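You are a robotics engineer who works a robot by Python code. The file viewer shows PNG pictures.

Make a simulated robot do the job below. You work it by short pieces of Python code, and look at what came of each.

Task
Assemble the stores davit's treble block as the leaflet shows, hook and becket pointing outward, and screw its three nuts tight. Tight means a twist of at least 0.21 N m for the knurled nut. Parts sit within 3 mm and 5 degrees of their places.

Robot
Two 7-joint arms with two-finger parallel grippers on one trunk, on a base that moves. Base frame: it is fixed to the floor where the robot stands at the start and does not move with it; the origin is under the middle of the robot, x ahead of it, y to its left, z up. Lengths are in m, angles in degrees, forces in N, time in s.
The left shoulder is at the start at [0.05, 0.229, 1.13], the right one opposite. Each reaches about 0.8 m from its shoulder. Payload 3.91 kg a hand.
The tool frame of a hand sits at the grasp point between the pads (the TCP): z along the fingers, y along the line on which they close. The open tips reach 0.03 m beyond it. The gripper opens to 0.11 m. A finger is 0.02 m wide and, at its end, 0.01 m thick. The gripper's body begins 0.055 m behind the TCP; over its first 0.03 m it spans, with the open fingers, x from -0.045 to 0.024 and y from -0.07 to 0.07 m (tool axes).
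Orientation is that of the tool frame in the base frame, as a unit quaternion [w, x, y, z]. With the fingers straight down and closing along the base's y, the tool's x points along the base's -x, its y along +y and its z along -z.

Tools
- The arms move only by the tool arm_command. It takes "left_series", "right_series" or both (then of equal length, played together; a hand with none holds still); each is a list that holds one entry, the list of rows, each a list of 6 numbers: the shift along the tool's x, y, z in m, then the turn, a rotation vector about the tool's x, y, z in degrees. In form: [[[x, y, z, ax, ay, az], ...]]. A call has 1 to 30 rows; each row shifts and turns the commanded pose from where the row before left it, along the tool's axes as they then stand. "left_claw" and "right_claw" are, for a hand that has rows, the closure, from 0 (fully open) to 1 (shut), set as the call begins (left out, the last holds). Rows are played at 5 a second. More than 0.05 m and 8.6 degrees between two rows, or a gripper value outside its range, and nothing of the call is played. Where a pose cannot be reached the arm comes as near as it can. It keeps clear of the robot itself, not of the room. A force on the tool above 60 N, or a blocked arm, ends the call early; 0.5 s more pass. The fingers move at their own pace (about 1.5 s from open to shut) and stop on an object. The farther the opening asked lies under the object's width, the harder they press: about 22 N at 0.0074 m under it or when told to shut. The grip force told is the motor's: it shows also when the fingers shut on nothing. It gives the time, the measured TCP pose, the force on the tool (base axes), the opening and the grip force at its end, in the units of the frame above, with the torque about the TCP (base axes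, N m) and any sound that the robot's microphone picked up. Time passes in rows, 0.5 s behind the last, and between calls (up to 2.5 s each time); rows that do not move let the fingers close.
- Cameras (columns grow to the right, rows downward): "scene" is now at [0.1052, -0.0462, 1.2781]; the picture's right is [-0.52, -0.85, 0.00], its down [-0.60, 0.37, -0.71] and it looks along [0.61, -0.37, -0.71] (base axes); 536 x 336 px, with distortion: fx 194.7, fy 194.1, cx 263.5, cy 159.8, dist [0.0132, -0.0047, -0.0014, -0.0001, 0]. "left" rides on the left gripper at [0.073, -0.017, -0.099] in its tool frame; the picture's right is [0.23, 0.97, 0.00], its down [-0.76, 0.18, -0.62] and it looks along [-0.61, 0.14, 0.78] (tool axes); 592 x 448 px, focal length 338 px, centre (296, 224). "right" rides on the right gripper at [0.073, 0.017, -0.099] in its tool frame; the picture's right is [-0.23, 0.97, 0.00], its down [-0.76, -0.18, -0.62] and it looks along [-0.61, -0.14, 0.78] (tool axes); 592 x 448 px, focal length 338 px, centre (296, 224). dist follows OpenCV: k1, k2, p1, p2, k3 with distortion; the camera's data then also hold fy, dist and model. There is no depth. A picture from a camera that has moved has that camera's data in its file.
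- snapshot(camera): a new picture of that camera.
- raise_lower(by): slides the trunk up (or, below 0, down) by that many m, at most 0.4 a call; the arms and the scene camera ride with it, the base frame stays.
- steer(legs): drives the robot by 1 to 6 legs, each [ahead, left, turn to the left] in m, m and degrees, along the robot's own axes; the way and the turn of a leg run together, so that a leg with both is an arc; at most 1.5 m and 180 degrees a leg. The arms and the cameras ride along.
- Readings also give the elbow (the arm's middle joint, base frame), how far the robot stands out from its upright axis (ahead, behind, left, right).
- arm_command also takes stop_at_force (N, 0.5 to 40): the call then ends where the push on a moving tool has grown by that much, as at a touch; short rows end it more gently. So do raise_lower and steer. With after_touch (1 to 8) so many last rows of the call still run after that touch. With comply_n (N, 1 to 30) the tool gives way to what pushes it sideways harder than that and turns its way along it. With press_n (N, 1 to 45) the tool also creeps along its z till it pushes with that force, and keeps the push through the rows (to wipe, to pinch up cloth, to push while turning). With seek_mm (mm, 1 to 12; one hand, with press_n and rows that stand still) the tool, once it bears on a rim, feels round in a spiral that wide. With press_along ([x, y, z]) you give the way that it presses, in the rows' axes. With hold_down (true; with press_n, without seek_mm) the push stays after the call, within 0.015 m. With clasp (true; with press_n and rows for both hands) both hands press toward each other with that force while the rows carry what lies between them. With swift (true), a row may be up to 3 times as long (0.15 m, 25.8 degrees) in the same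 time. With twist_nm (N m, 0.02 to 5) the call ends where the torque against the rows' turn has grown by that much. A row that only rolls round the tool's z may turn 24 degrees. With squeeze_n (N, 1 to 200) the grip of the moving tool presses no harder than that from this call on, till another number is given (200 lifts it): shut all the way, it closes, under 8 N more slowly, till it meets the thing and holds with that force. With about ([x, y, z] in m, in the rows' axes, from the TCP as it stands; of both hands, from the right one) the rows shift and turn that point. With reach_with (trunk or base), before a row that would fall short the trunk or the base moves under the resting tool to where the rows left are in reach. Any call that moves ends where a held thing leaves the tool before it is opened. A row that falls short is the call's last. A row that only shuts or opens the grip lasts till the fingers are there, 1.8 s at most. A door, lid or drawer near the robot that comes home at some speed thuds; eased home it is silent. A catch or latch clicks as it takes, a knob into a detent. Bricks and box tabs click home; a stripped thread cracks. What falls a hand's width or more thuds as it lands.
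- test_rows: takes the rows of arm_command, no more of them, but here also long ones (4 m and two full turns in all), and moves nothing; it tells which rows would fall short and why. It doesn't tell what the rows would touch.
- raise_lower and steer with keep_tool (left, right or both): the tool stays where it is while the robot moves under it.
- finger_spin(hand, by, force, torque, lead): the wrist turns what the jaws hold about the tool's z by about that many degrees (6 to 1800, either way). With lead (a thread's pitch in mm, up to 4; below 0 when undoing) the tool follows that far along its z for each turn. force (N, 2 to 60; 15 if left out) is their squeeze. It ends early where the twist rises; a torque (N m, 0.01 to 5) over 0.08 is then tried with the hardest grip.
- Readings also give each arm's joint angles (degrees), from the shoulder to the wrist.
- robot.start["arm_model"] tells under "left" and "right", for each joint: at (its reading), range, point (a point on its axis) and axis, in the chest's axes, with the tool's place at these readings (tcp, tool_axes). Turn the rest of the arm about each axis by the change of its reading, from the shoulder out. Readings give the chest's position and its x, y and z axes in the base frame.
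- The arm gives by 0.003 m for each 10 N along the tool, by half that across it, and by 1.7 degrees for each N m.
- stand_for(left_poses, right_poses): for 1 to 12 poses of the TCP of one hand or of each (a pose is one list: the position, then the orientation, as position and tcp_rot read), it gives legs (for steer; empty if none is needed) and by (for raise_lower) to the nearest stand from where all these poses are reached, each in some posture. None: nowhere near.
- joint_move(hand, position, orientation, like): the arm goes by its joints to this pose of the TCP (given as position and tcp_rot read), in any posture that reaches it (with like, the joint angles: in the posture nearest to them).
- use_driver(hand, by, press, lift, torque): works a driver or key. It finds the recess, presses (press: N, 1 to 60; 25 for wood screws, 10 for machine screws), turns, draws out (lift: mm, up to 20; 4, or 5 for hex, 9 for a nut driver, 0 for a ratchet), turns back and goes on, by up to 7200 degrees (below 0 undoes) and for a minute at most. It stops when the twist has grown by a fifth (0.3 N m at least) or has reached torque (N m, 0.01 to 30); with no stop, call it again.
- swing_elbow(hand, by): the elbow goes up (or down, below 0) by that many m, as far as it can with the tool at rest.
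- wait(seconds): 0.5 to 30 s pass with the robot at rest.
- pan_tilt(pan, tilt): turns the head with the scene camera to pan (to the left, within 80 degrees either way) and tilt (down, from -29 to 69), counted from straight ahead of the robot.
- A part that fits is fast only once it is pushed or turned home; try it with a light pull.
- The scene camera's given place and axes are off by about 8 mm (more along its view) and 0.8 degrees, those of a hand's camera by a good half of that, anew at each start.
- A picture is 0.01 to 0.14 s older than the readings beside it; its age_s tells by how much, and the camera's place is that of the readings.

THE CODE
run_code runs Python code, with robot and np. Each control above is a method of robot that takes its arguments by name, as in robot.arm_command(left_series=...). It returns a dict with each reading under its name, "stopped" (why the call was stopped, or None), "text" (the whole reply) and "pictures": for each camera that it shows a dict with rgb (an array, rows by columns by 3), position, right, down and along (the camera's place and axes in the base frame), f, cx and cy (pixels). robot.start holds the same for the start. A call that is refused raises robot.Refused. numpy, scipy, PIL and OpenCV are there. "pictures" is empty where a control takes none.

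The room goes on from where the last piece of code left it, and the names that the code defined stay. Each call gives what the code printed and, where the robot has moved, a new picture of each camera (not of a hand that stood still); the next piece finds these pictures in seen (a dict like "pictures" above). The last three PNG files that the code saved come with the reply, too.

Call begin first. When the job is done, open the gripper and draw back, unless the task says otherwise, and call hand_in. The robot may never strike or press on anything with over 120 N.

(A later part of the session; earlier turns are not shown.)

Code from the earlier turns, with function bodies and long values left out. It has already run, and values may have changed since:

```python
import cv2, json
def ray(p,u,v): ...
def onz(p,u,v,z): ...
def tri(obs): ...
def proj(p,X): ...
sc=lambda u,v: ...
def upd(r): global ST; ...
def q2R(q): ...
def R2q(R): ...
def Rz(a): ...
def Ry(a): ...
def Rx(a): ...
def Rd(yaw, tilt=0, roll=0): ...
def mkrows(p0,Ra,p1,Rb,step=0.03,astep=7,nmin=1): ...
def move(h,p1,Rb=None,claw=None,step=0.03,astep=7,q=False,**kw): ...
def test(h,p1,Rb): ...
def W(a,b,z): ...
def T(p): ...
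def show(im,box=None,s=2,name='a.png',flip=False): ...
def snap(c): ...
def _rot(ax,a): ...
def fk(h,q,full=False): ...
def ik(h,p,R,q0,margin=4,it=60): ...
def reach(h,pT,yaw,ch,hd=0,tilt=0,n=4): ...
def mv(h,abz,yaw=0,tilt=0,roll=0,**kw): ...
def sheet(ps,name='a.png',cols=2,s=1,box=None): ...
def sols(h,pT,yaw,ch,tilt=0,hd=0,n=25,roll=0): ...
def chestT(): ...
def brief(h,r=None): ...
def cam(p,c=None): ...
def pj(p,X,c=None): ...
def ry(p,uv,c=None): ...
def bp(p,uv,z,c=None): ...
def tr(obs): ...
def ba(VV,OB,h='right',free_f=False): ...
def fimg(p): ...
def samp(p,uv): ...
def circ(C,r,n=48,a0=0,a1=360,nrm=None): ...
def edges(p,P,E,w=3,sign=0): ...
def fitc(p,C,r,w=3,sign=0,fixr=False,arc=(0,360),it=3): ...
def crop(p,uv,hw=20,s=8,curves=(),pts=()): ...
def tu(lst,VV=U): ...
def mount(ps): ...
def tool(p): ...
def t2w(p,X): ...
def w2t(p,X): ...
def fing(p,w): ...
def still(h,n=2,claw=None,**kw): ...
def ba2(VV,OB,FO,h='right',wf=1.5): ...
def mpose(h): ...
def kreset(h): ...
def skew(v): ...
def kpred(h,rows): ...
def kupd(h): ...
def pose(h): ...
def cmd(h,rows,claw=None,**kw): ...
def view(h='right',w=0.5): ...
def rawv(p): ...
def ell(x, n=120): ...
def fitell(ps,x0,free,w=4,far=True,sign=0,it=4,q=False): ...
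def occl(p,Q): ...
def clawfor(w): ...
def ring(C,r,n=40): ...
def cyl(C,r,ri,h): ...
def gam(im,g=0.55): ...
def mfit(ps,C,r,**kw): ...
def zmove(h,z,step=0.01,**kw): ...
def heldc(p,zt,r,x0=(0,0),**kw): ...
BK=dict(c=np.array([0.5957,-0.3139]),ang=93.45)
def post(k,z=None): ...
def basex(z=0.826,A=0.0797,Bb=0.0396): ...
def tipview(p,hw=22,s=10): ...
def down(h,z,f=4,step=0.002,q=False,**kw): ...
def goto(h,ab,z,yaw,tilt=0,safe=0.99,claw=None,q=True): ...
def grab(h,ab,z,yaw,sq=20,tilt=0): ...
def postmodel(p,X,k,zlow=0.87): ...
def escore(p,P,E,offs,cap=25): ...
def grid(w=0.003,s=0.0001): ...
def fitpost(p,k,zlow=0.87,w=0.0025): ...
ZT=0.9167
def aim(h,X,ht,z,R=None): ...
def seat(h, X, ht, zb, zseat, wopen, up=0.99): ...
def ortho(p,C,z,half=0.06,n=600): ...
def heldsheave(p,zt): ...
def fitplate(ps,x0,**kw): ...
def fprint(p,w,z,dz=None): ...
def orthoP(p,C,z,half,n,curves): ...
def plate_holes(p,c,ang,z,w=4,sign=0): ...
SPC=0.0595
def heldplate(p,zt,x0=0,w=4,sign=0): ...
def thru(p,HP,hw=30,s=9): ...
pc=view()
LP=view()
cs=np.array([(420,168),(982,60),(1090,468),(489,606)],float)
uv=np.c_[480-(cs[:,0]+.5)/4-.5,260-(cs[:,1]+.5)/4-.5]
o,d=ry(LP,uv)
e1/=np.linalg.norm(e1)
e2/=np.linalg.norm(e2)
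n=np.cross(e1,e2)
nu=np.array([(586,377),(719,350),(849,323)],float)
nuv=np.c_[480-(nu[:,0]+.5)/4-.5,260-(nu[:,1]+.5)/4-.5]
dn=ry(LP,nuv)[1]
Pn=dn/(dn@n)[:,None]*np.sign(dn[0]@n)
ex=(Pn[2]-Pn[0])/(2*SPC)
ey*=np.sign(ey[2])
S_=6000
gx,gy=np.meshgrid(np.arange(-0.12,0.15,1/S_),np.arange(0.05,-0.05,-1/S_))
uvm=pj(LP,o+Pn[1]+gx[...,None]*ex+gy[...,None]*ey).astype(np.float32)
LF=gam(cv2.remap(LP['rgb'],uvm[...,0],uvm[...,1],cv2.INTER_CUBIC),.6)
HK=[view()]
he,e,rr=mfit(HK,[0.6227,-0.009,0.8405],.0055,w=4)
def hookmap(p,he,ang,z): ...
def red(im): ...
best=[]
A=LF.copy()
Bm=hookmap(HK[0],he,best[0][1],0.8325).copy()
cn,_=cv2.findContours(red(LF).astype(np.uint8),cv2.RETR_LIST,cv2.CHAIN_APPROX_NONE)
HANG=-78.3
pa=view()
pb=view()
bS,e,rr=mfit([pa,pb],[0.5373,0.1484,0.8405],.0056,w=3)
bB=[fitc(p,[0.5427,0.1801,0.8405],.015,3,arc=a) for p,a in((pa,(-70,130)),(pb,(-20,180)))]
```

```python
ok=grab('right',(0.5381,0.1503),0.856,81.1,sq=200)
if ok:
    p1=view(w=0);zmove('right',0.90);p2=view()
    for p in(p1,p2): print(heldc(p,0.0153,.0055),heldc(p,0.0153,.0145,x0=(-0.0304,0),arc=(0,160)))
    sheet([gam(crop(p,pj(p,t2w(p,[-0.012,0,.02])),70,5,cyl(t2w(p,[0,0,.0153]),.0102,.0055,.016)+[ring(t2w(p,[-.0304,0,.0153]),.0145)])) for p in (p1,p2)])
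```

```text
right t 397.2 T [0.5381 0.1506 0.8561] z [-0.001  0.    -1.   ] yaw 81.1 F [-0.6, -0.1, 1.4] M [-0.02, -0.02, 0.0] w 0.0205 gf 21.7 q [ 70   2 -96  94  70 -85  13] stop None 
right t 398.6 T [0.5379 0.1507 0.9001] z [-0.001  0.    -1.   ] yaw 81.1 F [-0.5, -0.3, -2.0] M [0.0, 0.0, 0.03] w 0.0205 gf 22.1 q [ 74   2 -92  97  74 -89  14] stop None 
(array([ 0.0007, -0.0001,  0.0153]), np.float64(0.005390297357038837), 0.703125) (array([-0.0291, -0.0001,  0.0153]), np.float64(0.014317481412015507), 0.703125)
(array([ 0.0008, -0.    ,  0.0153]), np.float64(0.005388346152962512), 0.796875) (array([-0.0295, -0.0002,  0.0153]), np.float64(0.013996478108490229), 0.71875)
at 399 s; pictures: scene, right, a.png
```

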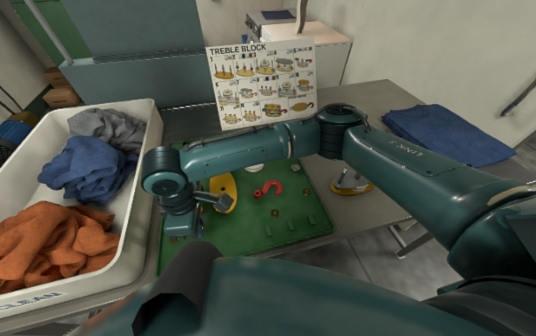

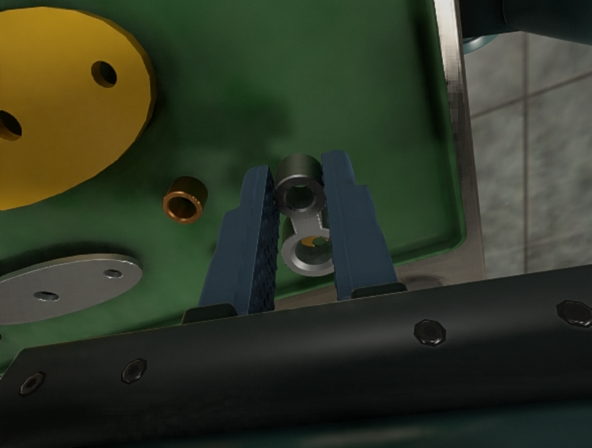

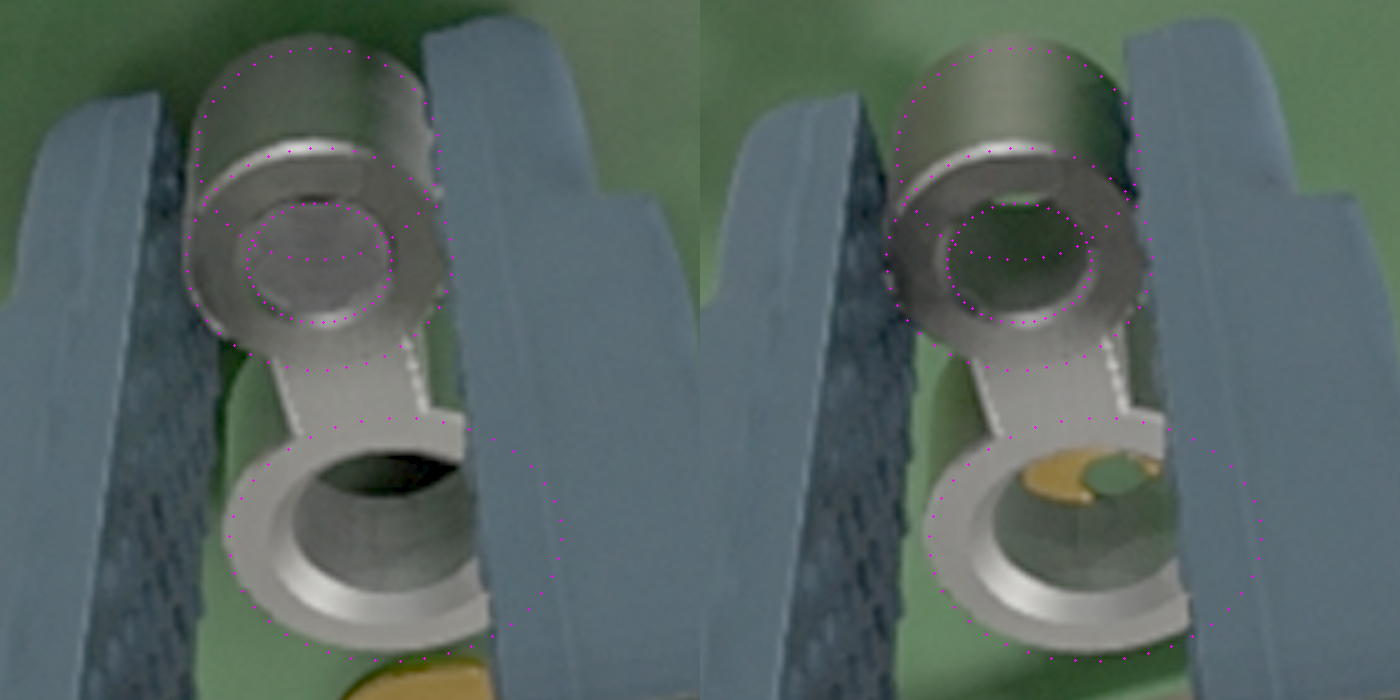

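```python
goto('right',post('L')[:2],0.99,BK['ang']);h2=view();X,im=fitpost(h2,'L');print(X,post('L'));print(heldc(h2,0.0153,.0055))
show(im,s=1.5)
```

```text
[ 0.5926 -0.2532  0.9167] [ 0.5919 -0.2541  0.9167]
(array([0.0006, 0.    , 0.0153]), np.float64(0.005286936331280466), 0.90625)
at 404 s; pictures: scene, right, a.png
```

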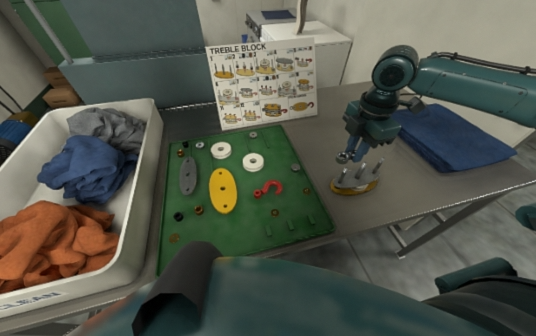

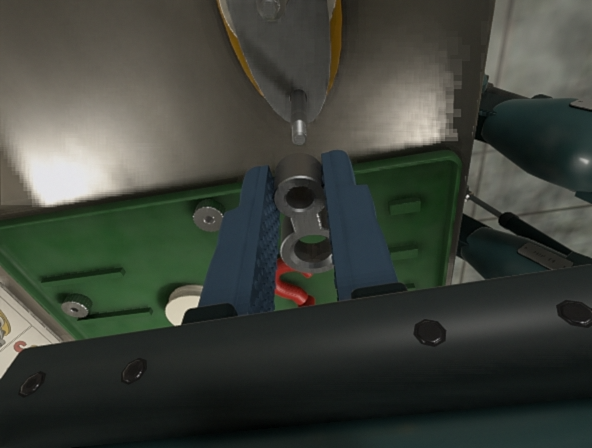

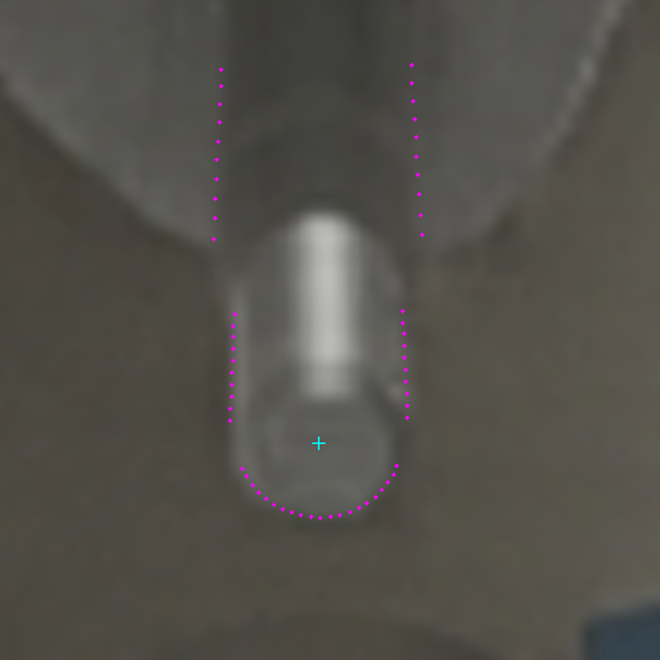

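```python
X=X+[-0.0003,-0.0002,0]
o=seat('right',X,[0.0006,0,0.0313],0.0313,0.848,0.04)
if o:
    mv('right',(X[0],X[1]+0.015,0.97),BK['ang'],q=True);pc=view()
    sheet([gam(crop(p,pj(p,np.r_[X[:2],0.864]+[0,.012,0]),70,4)) for p in (*o,pc)],cols=3)
```

```text
right t 408.3 T [ 0.5928 -0.2529  0.921 ] z [-0.001 -0.    -1.   ] yaw 93.6 F [-0.8, -0.7, -0.8] M [-0.01, 0.04, -0.01] w 0.0205 gf 21.9 q [ 72  71 -84 114  81 -83 -50] stop None 
right t 410.8 T [ 0.5929 -0.253   0.8835] z [-0. -0. -1.] yaw 93.6 F [-1.0, 0.2, 0.1] M [0.02, 0.02, 0.02] w 0.0205 gf 21.7 q [ 68  70 -85 112  77 -78 -50] stop None 
right t 412.1 T [ 0.5929 -0.253   0.8842] z [-0. -0. -1.] yaw 93.6 F [0.2, 0.8, 0.9] M [0.02, 0.0, -0.01] w 0.0205 gf 22.2 q [ 68  70 -85 112  77 -78 -50] stop stopped in row 4 (right hand): the force on the tool changed by as much as was asked; the commanded pose now lies on the row's line, as far along as the tool got 
underside at 0.8529, expected 0.8480
NOT released
at 412 s; pictures: scene, right
```

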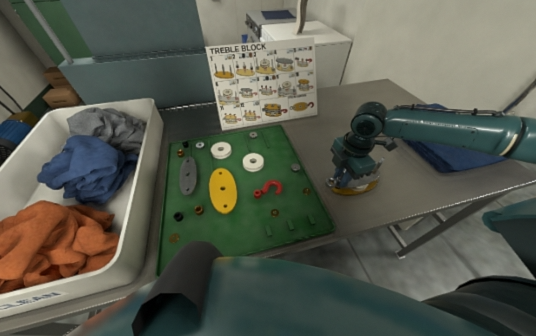

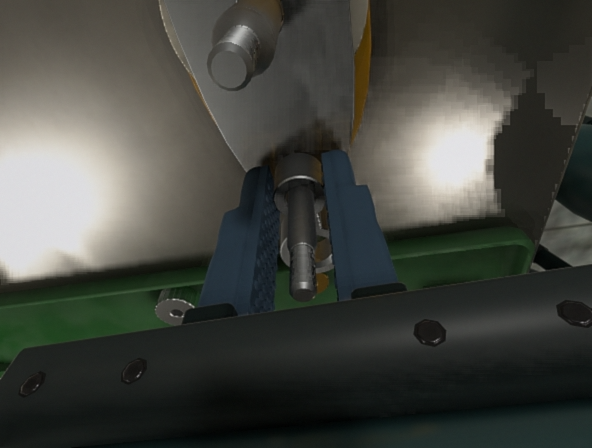

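```python
pz=view();brief('right');print('meas',T(mpose('right')[0]))
def gx_(z): return np.array([*BK['c'],z,np.radians(BK['ang']),0.0793,0.0293,0,0])
sheet([gam(crop(pz,(290,130),130,3,[ell(gx_(0.848),200)[0]]),.7),gam(crop(pz,(300,220),90,780/180,cyl(t2w(pz,[0.0006,0,.0153]),.0102,.0055,.016)+[ring(t2w(pz,[-.0298,0,.0153]),.0145),ring(np.r_[X[:2],ZT],.0031)]),.7)])
```

```text
right t 412.6 T [ 0.5929 -0.253   0.8842] z [-0. -0. -1.] yaw 93.6 F [-0.3, 0.4, 0.3] M [0.01, -0.02, -0.05] w 0.0205 gf 22.2 q [ 68  70 -85 112  77 -78 -50] stop None 
meas [ 0.5932 -0.2534  0.8842]
at 413 s; pictures: scene, a.png
```

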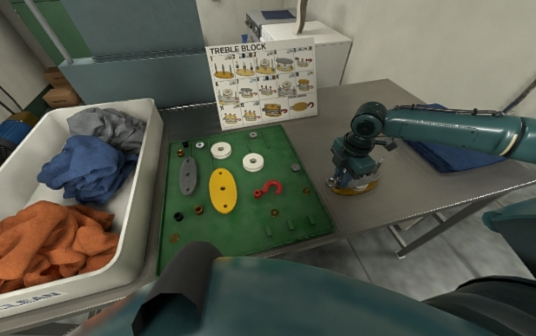

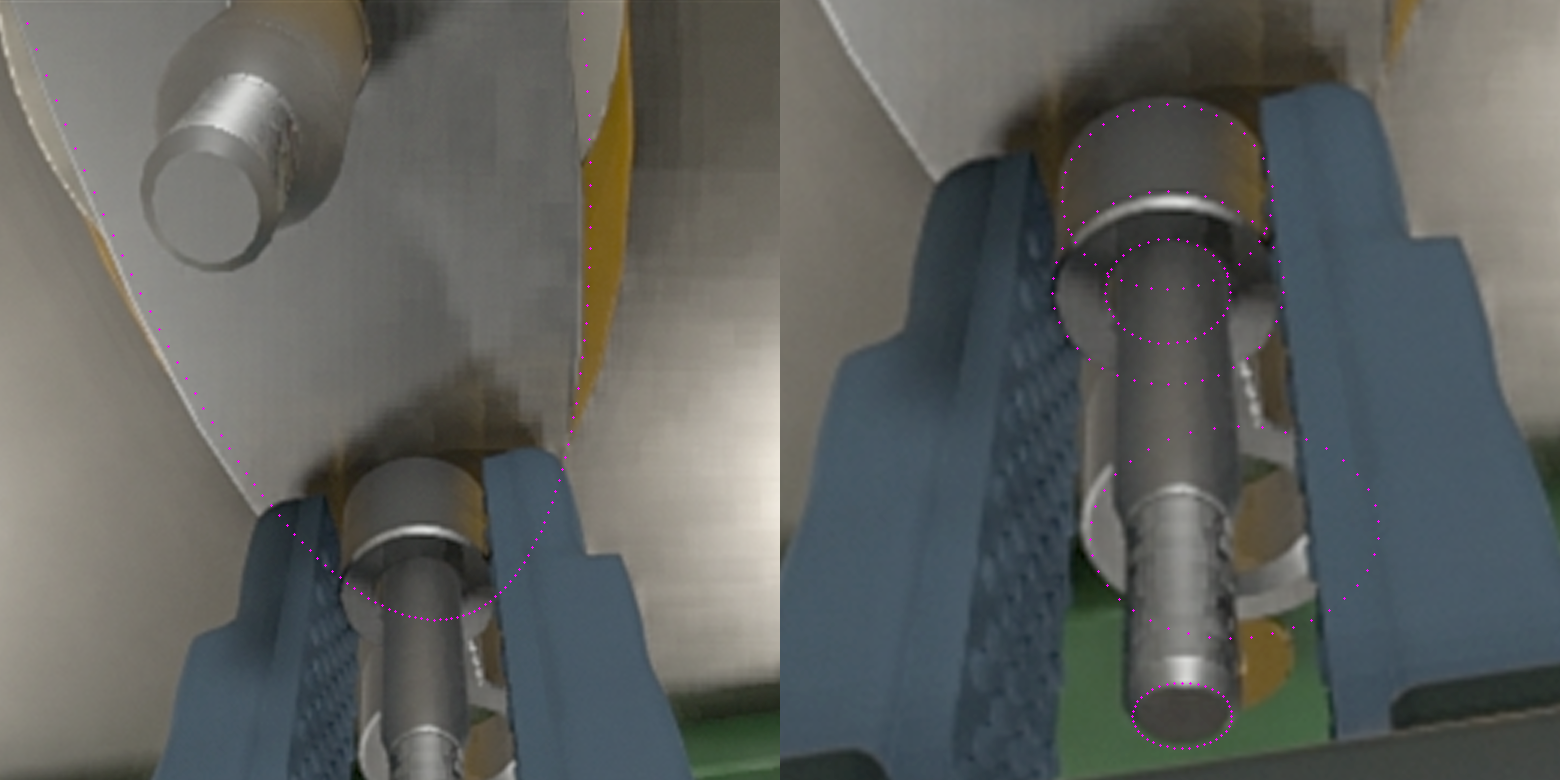

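```python
still('right',2,clawfor(0.04));pb=view(w=0)
zmove('right',0.99,step=0.015,q=True)
mv('right',(0.55,-0.31,0.99),20,claw=0,q=True)
mv('right',(0.50,-0.30,0.97),0,20,q=True);s1=view()
print(T(mpose('right')[0]))
sheet([gam(crop(pz,(300,220),90,4),.7),gam(crop(pb,(300,220),90,4),.7)],'b.png')
show(gam(s1['rgb'],.7),(150,0,480,260),4,flip=True)
```

```text
[ 0.5001 -0.3007  0.9697]
at 420 s; pictures: scene, right, b.png, a.png
```

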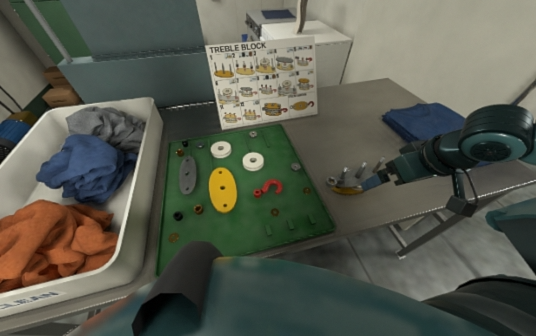

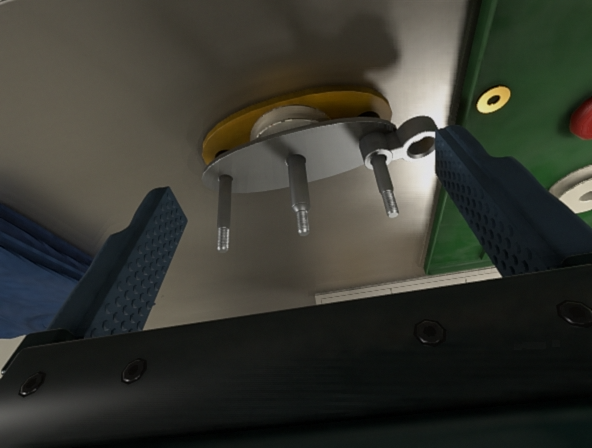

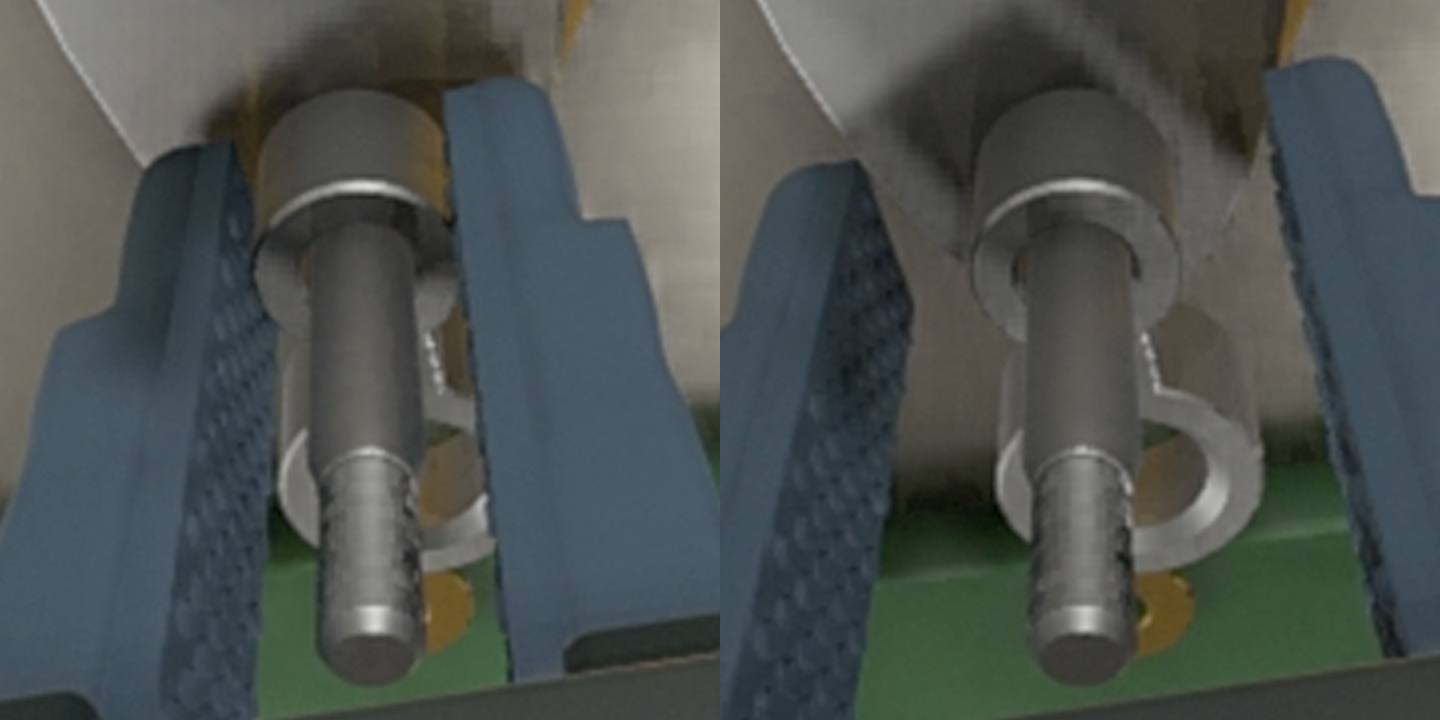

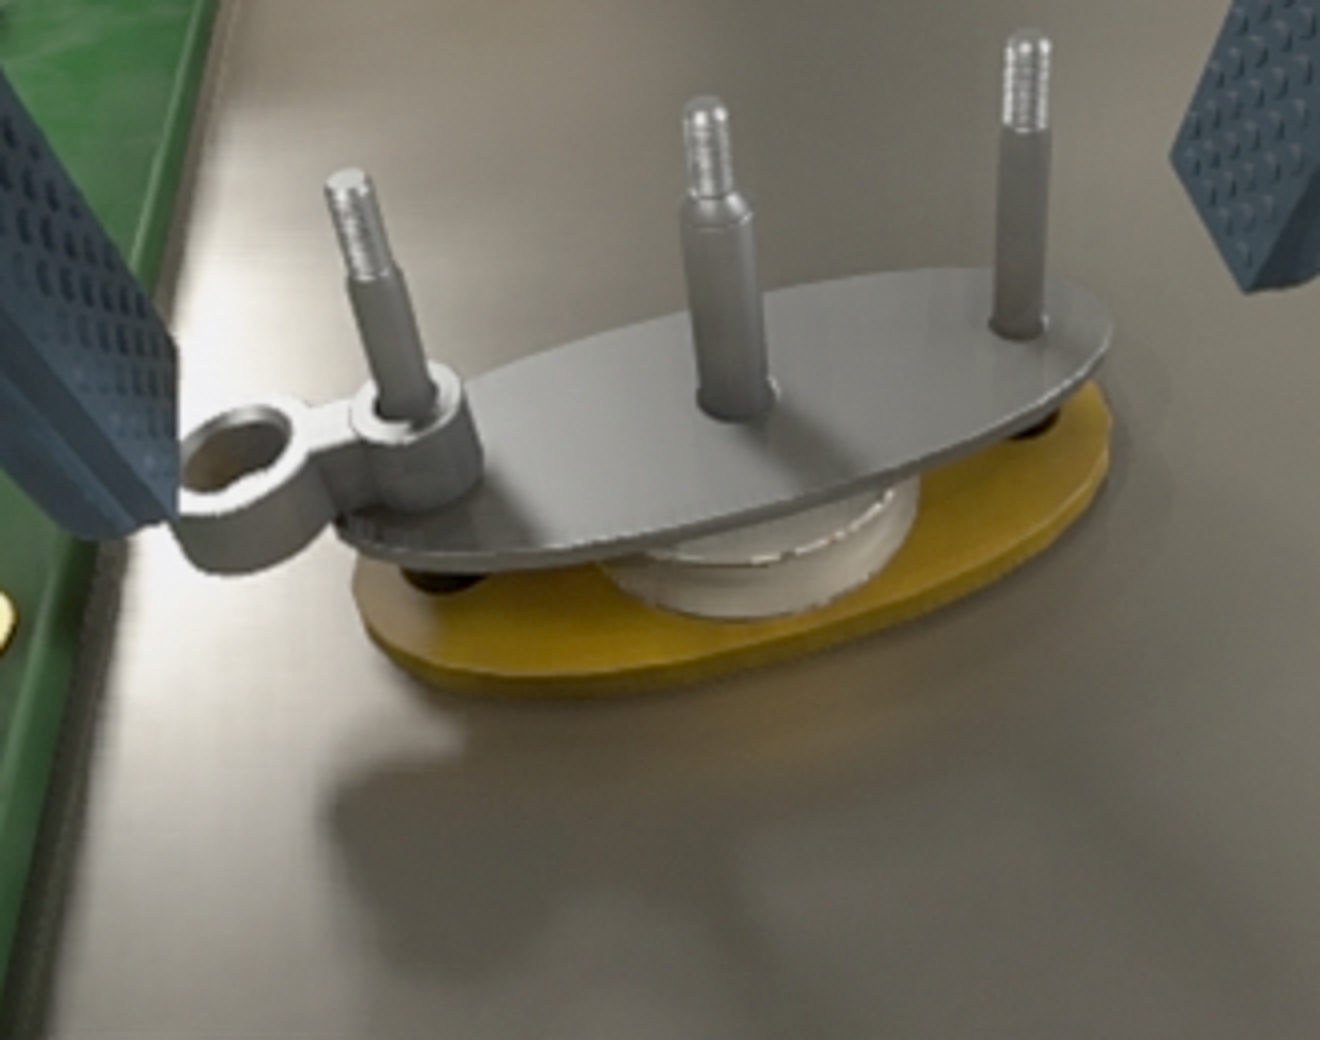

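```python
for k in 'LCR': print(k,fitpost(s1,k,0.88)[0])
XL=fitpost(s1,'L',0.88)[0]
a=np.radians(BK['ang']);u3=np.array([np.cos(a),np.sin(a),0])
cv_=[ell(gx_(0.848),200)[0],ell(basex(0.8275),200)[0],ring(post('L',0.864),.0105),ring(post('L',0.848),.0105),ring(post('L',0.864)+u3*.0304,.0145),ring(post('L',0.848)+u3*.0304,.0145),ring(post('C',0.848),.0075),ring(post('R',0.848),.0055),ring(post('L'),.0031),ring(post('C'),.0031),ring(post('R'),.0031)]
show(gam(crop(s1,(320,160),130,6,cv_),.7)[200:-250],s=1,flip=True)
```

```text
L [ 0.5918 -0.2541  0.9167]
C [ 0.5957 -0.3131  0.9167]
R [ 0.5966 -0.3715  0.9167]
at 420 s; pictures: a.png
```

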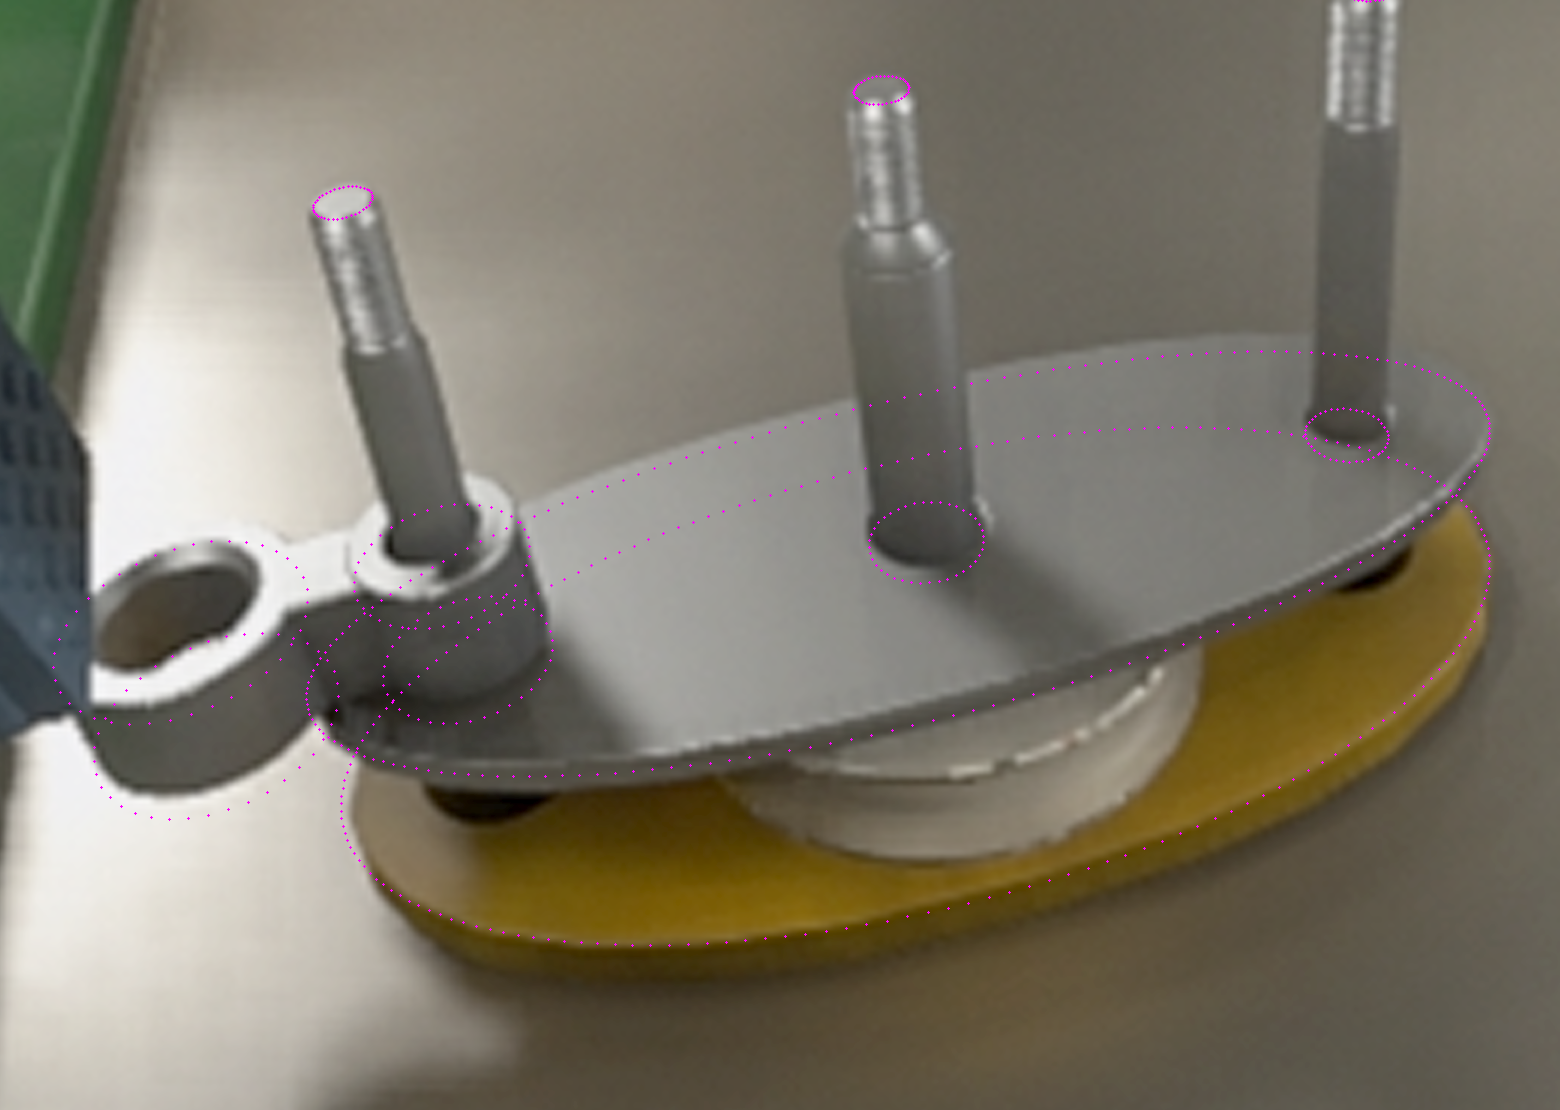

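```python
FLOOR=0.8237;HR=0.0175
goto('right',(0.6231,-0.0097),0.89,HANG+180,claw=clawfor(0.04));pa=view()
o=fitc(pa,[0.6231,-0.0097,0.8412],.0055,3);print(o)
ok=grab('right',o[0][:2],0.8553,HANG+180,sq=200)
if ok:
    p1=view(w=0);zmove('right',0.862,step=0.002);p2=view()
    for p in(p1,p2): print(heldc(p,0.0141,.0055))
    sheet([p1,p2],s=1.4)
```

```text
(array([ 0.6224, -0.0103,  0.8412]), np.float64(0.0056093952704755964), 0.90625)
right t 429.1 T [ 0.6224 -0.0104  0.8556] z [ 0.  0. -1.] yaw 101.7 F [0.9, -0.2, 0.9] M [0.0, 0.0, 0.0] w 0.0206 gf 22.1 q [ 69  28 -90  99  70 -83 -30] stop None 
right t 430.3 T [ 0.6224 -0.0105  0.8618] z [-0.     0.001 -1.   ] yaw 101.7 F [1.0, 0.2, -2.8] M [0.09, 0.0, -0.01] w 0.0206 gf 22.5 q [ 70  29 -90 100  71 -83 -30] stop None 
(array([0.0001, 0.0006, 0.0141]), np.float64(0.0056084929520399274), 0.78125)
(array([0.0001, 0.0007, 0.0141]), np.float64(0.005641105922041148), 0.703125)
at 431 s; pictures: scene, right, a.png
```

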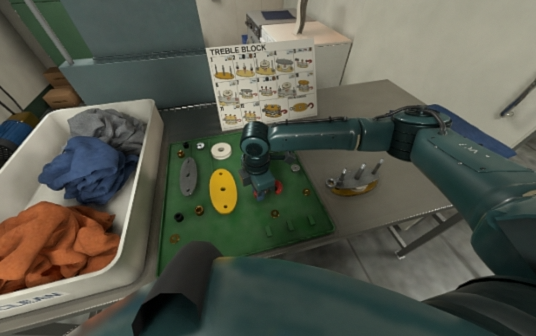

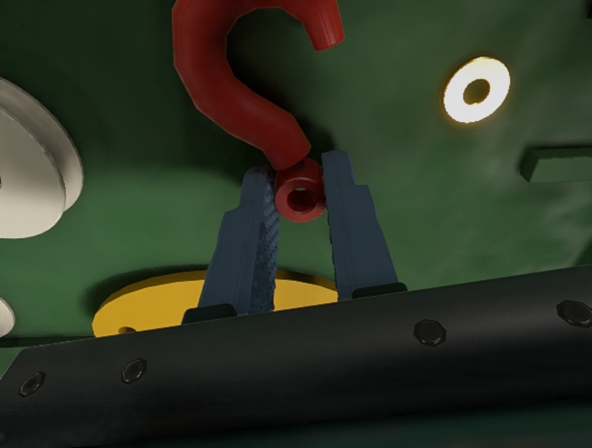

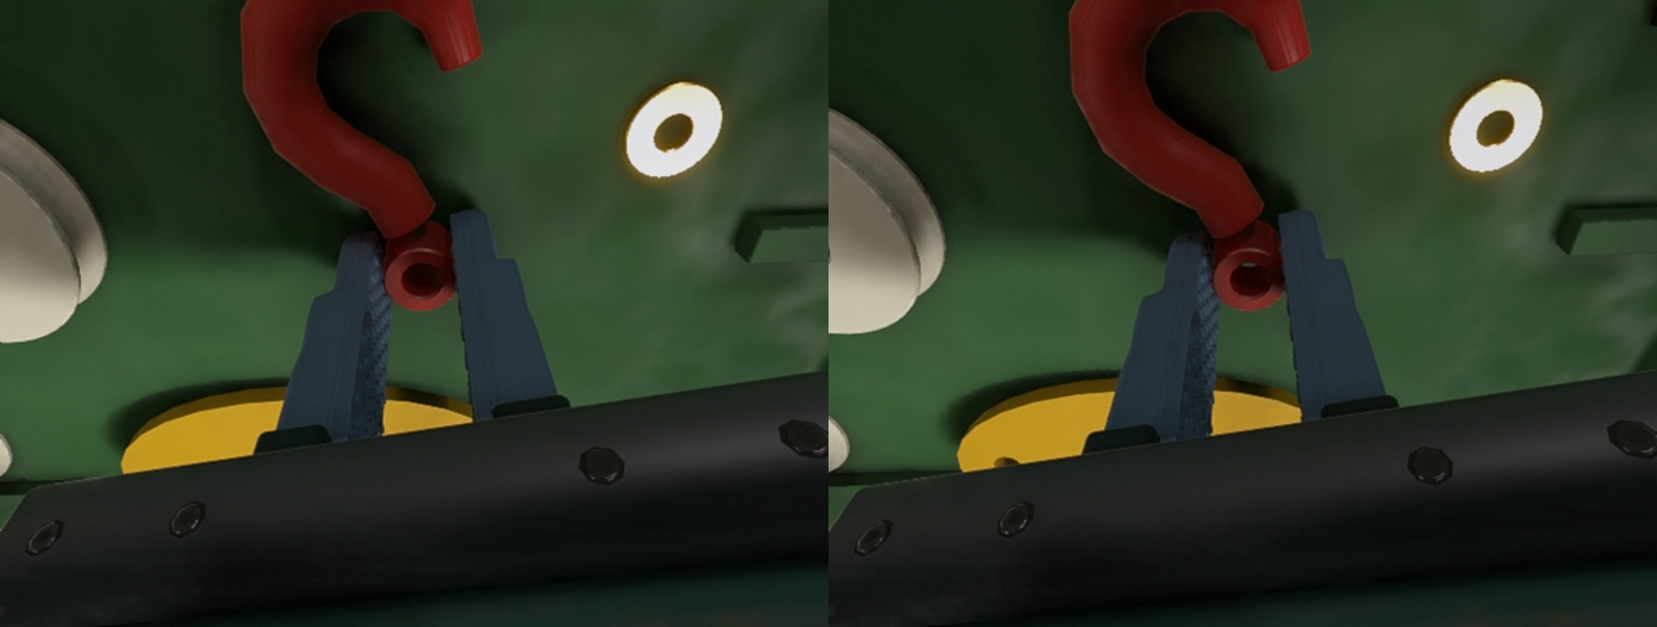

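```python
def hookang(p,he,z,a0,rng_=8):
    sc_=[]
    for a in np.arange(a0-rng_,a0+rng_+.01,0.5):
        m=hookmap(p,he,a,z);vis=m.sum(-1)>0;t=red(LF)&vis;rm=red(m);sc_.append((np.sum(t&rm)/np.sum(t|rm),a))
    return max(sc_)
zmove('right',0.99,step=0.015,q=True)
mv('right',(*(post('R')[:2]+[0.03,0]),0.99),BK['ang'],step=0.02,q=True);h1=view()
print(fitpost(h1,'R')[0])
mv('right',(*(post('R')[:2]+[-0.012,0.02]),0.985),BK['ang'],step=0.02);h2=view()
X,im=fitpost(h2,'R');print(X,post('R'))
hc=heldc(h2,0.0141,.0055);print(hc,hookang(h2,t2w(h2,hc[0]),t2w(h2,[0,0,.0228])[2],BK['ang']-180),BK['ang']-180)
sheet([h1,h2,cv2.resize(fitpost(h1,'R')[1],(592,448)),cv2.resize(im,(592,448))],s=1.2)
```

```text
[ 0.6002 -0.3745  0.9167]
right t 438.8 T [ 0.5868 -0.3529  0.9847] z [ 0.  0. -1.] yaw 93.5 F [-0.9, 0.5, -2.2] M [0.07, 0.03, -0.02] w 0.0192 gf 22.0 q [ 74  83 -76 108  87 -89 -68] stop None 
[ 0.5987 -0.3733  0.9167] [ 0.5991 -0.3729  0.9167]
(array([0.0004, 0.0002, 0.0141]), np.float64(0.005285576709030786), 0.28125) (np.float64(0.20924100968188106), np.float64(-78.5)) -86.5
at 439 s; pictures: scene, right, a.png
```

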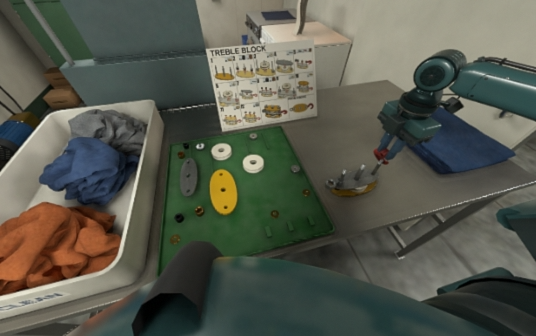

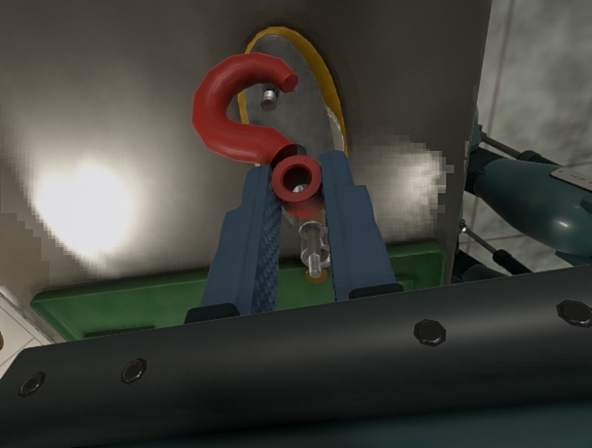

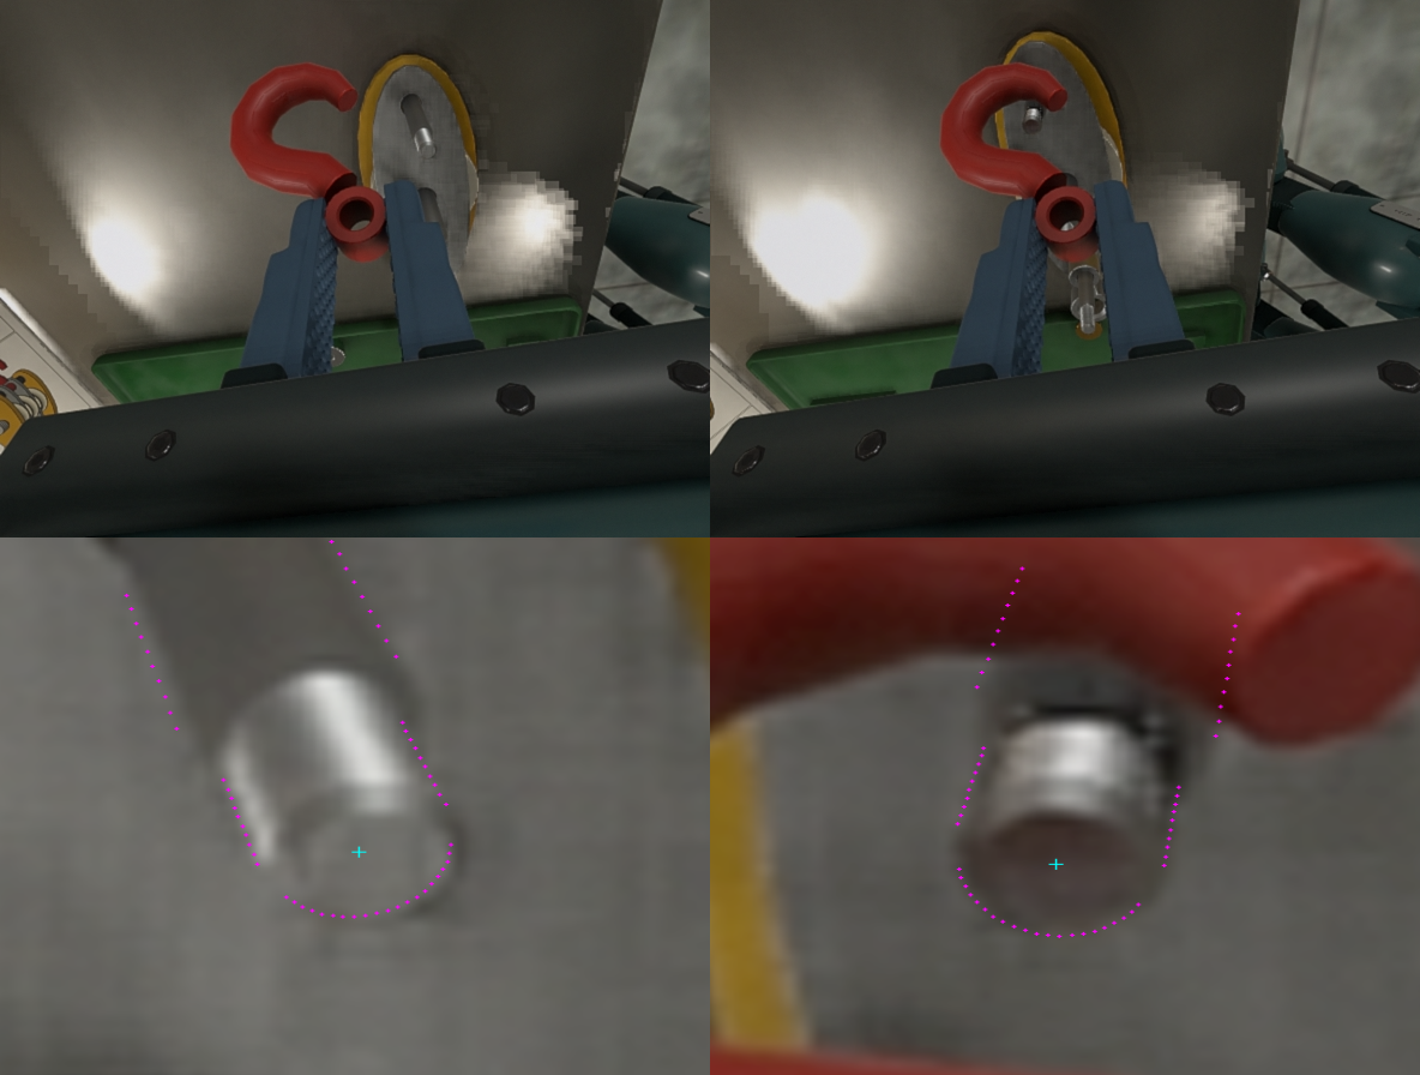

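```python
zmove('right',1.05,step=0.01)
mv('right',(0.615,-0.015,1.05),93.5,step=0.015)
zmove('right',0.96,step=0.01);ph=view()
ys,xs=np.nonzero(red(LF));cn,_=cv2.findContours((red(LF)).astype(np.uint8),cv2.RETR_LIST,cv2.CHAIN_APPROX_NONE);cn=max(cn,key=len)[::6,0]
HT=np.c_[gx[cn[:,1],cn[:,0]]-SPC,gy[cn[:,1],cn[:,0]]]   # along, left
def hookT(th,zc=0.023,x0=0,yaw=0):
    P=np.c_[HT[:,0],-HT[:,1],0*HT[:,0]]@Rz(yaw).T@Ry(-th).T;return P+[x0,0,zc]
sheet([gam(crop(ph,(270,130),100,2.5,[t2w(ph,hookT(th))]),.7) for th in (40,50,55,60,65,70)],cols=3)
```

```text
right t 441.0 T [ 0.5867 -0.3528  1.0501] z [ 0.  0. -1.] yaw 93.5 F [0.3, -0.8, -1.5] M [0.07, 0.05, 0.02] w 0.0192 gf 22.5 q [  80   82  -70  108   92 -100  -68] stop None 
right t 446.1 T [ 0.6149 -0.0147  1.05  ] z [ 0. -0. -1.] yaw 93.5 F [0.4, -0.3, -1.9] M [0.03, 0.01, 0.02] w 0.0192 gf 22.2 q [  86   30  -77  107   90 -102  -17] stop None 
right t 448.3 T [ 0.6148 -0.0146  0.9598] z [ 0. -0. -1.] yaw 93.5 F [0.1, 0.3, -1.7] M [0.08, 0.05, 0.0] w 0.0192 gf 21.5 q [ 79  31 -84 107  81 -93 -18] stop None
at 449 s; pictures: scene, right, a.png
```

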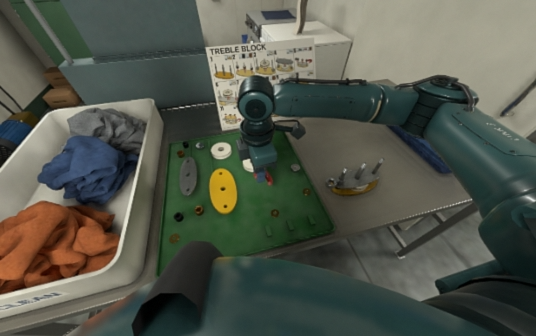

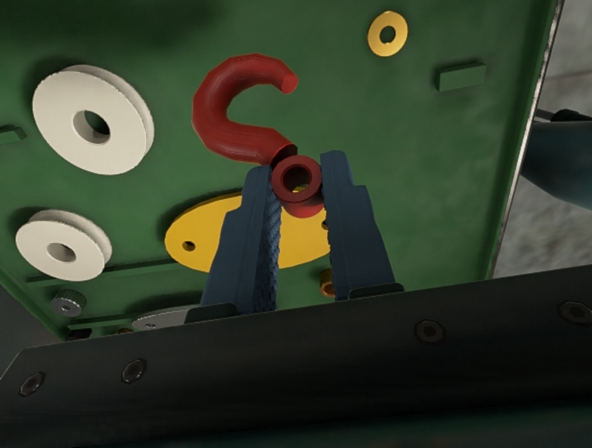

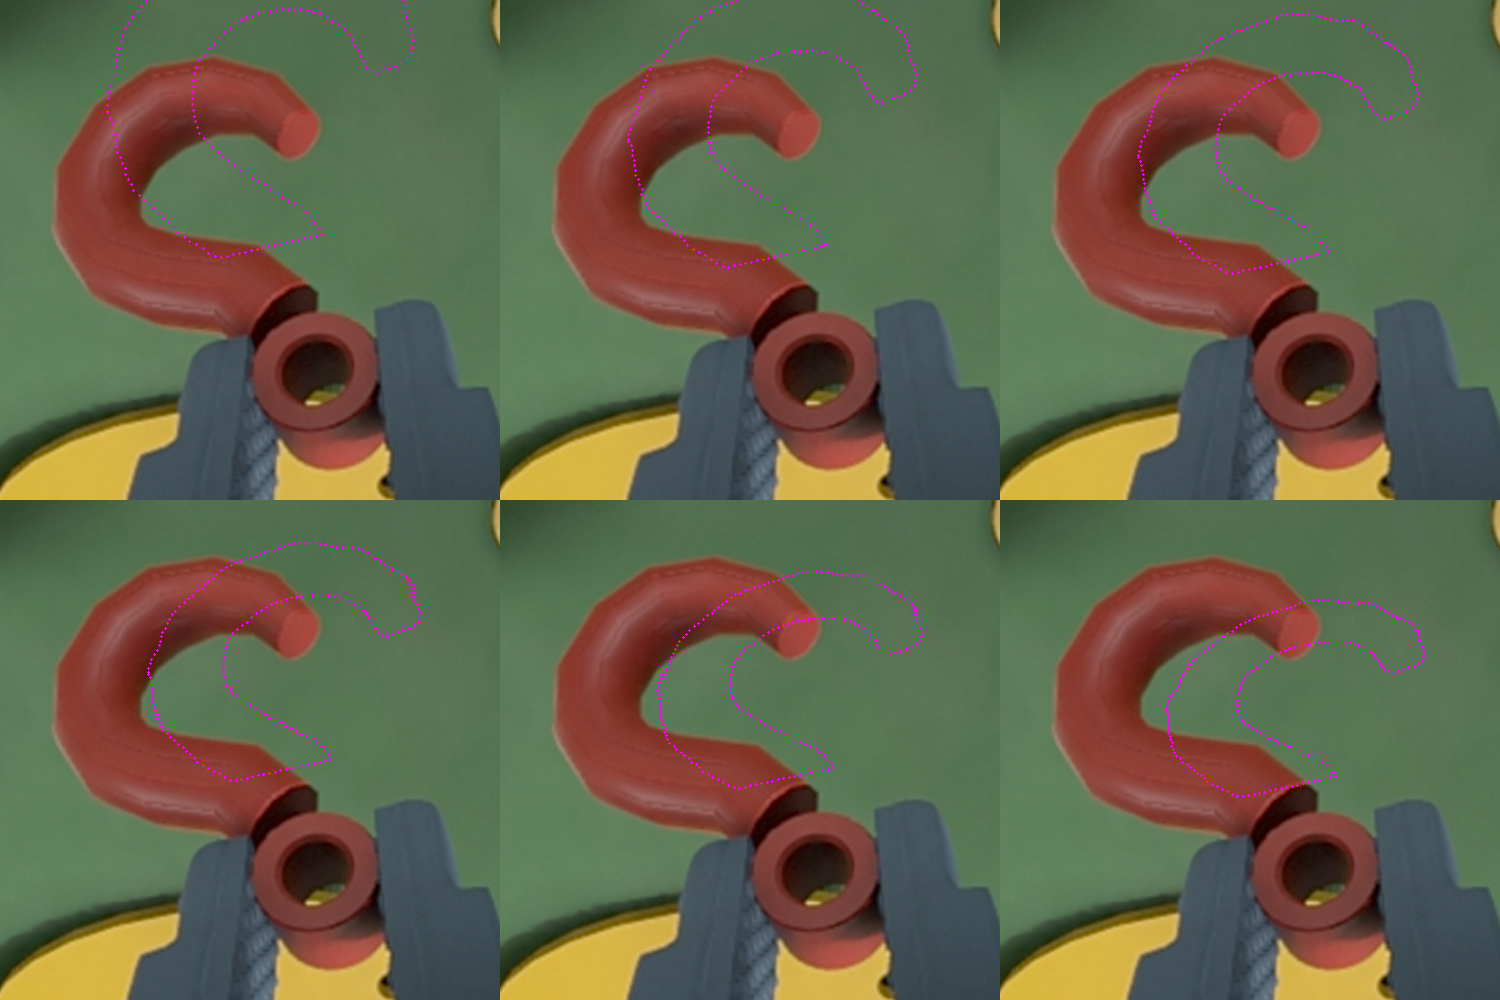

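```python
zmove('right',0.925,step=0.006,q=True)
r=down('right',0.895,f=2.5,step=0.0015)
p0,R=pose('right');z0=p0[2];L=0.066;th0=np.arcsin(min(0.95,(z0-0.8555)/L));print(np.degrees(th0))
rows=[];prev=np.zeros(3)
for th in np.linspace(th0,np.radians(2),21)[1:]:
    cur=np.array([-L*(np.cos(th)-np.cos(th0)),0,L*(np.sin(th0)-np.sin(th))]);rows.append(list(cur-prev)+[0,0,0]);prev=cur
r=cmd('right',rows,stop_at_force=8);kreset('right');brief('right');pa=view(w=0)
```

```text
right t 452.5 T [ 0.6147 -0.0146  0.9164] z [-0. -0. -1.] yaw 93.5 F [-0.8, 0.5, -1.2] M [0.05, 0.03, 0.01] w 0.0192 gf 22.3 q [ 75  30 -87 105  76 -89 -19] stop stopped in row 9 (right hand): the force on the tool changed by as much as was asked; the commanded pose now lies on the row's line, as far along as the tool got 
67.32810467115729
right t 454.5 T [0.6139 0.0018 0.9081] z [ 0.009 -0.004 -1.   ] yaw 93.7 F [1.3, 1.8, 0.7] M [0.0, -0.03, 0.03] w 0.0194 gf 21.6 q [ 74  28 -87 104  74 -89 -17] stop stopped in row 7 (right hand): the force on the tool changed by as much as was asked; the commanded pose now lies on the row's line, as far along as the tool got
at 454 s; pictures: scene, right
```

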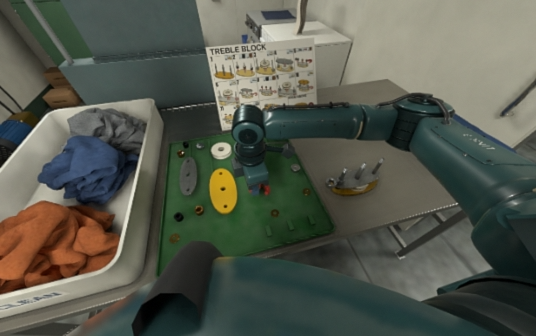

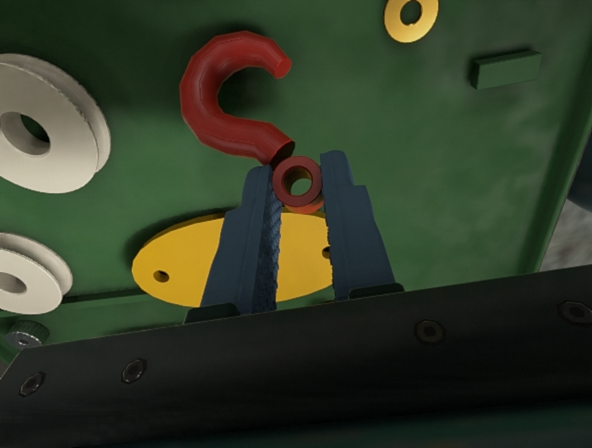

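```python
still('right',3,1.0,squeeze_n=9);brief('right')
for att in range(4):
    p0,R=pose('right');z0=p0[2];L=0.073
    if z0<0.860:break
    th0=np.arcsin(min(0.95,(z0-0.8555)/L))
    rows=[];prev=np.zeros(3)
    for th in np.linspace(th0,np.radians(1.5),19)[1:]:
        cur=np.array([-L*(np.cos(th)-np.cos(th0)),0,L*(np.sin(th0)-np.sin(th))]);rows.append(list(cur-prev)+[0,0,0]);prev=cur
    r=cmd('right',rows,stop_at_force=8);kreset('right');brief('right')
    if not r['stopped']:break
```

```text
right t 455.1 T [0.6139 0.0018 0.9081] z [ 0.009 -0.004 -1.   ] yaw 93.7 F [-0.8, 2.5, 2.7] M [-0.01, -0.01, 0.02] w 0.0191 gf 8.8 q [ 74  28 -87 104  75 -89 -18] stop None 
right t 459.1 T [0.6135 0.0212 0.8644] z [ 0.001 -0.003 -1.   ] yaw 93.6 F [0.1, -0.3, -0.9] M [0.01, 0.0, -0.03] w 0.0191 gf 9.1 q [ 70  23 -90  99  70 -85 -17] stop stopped in row 18 (right hand): the force on the tool changed by as much as was asked; the commanded pose now lies on the row's line, as far along as the tool got 
right t 461.7 T [0.6135 0.0214 0.864 ] z [-0.001 -0.004 -1.   ] yaw 93.7 F [-0.3, -0.6, 0.3] M [-0.07, 0.04, 0.0] w 0.0191 gf 9.0 q [ 70  23 -90  99  70 -85 -17] stop stopped in row 10 (right hand): the force on the tool changed by as much as was asked; the commanded pose now lies on the row's line, as far along as the tool got 
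right t 464.9 T [0.6122 0.0239 0.8632] z [-0.001 -0.002 -1.   ] yaw 93.7 F [-0.6, 0.3, -0.7] M [0.04, 0.03, -0.01] w 0.0191 gf 8.8 q [ 70  23 -90  99  70 -85 -17] stop stopped in row 14 (right hand): the force on the tool changed by as much as was asked; the commanded pose now lies on the row's line, as far along as the tool got 
right t 468.1 T [0.6122 0.024  0.8628] z [ 0.001 -0.003 -1.   ] yaw 93.7 F [-0.5, 0.7, 0.3] M [0.0, -0.01, 0.02] w 0.0191 gf 8.1 q [ 70  23 -90  99  70 -85 -17] stop stopped in row 13 (right hand): the force on the tool changed by as much as was asked; the commanded pose now lies on the row's line, as far along as the tool got
at 468 s; pictures: scene, right
```

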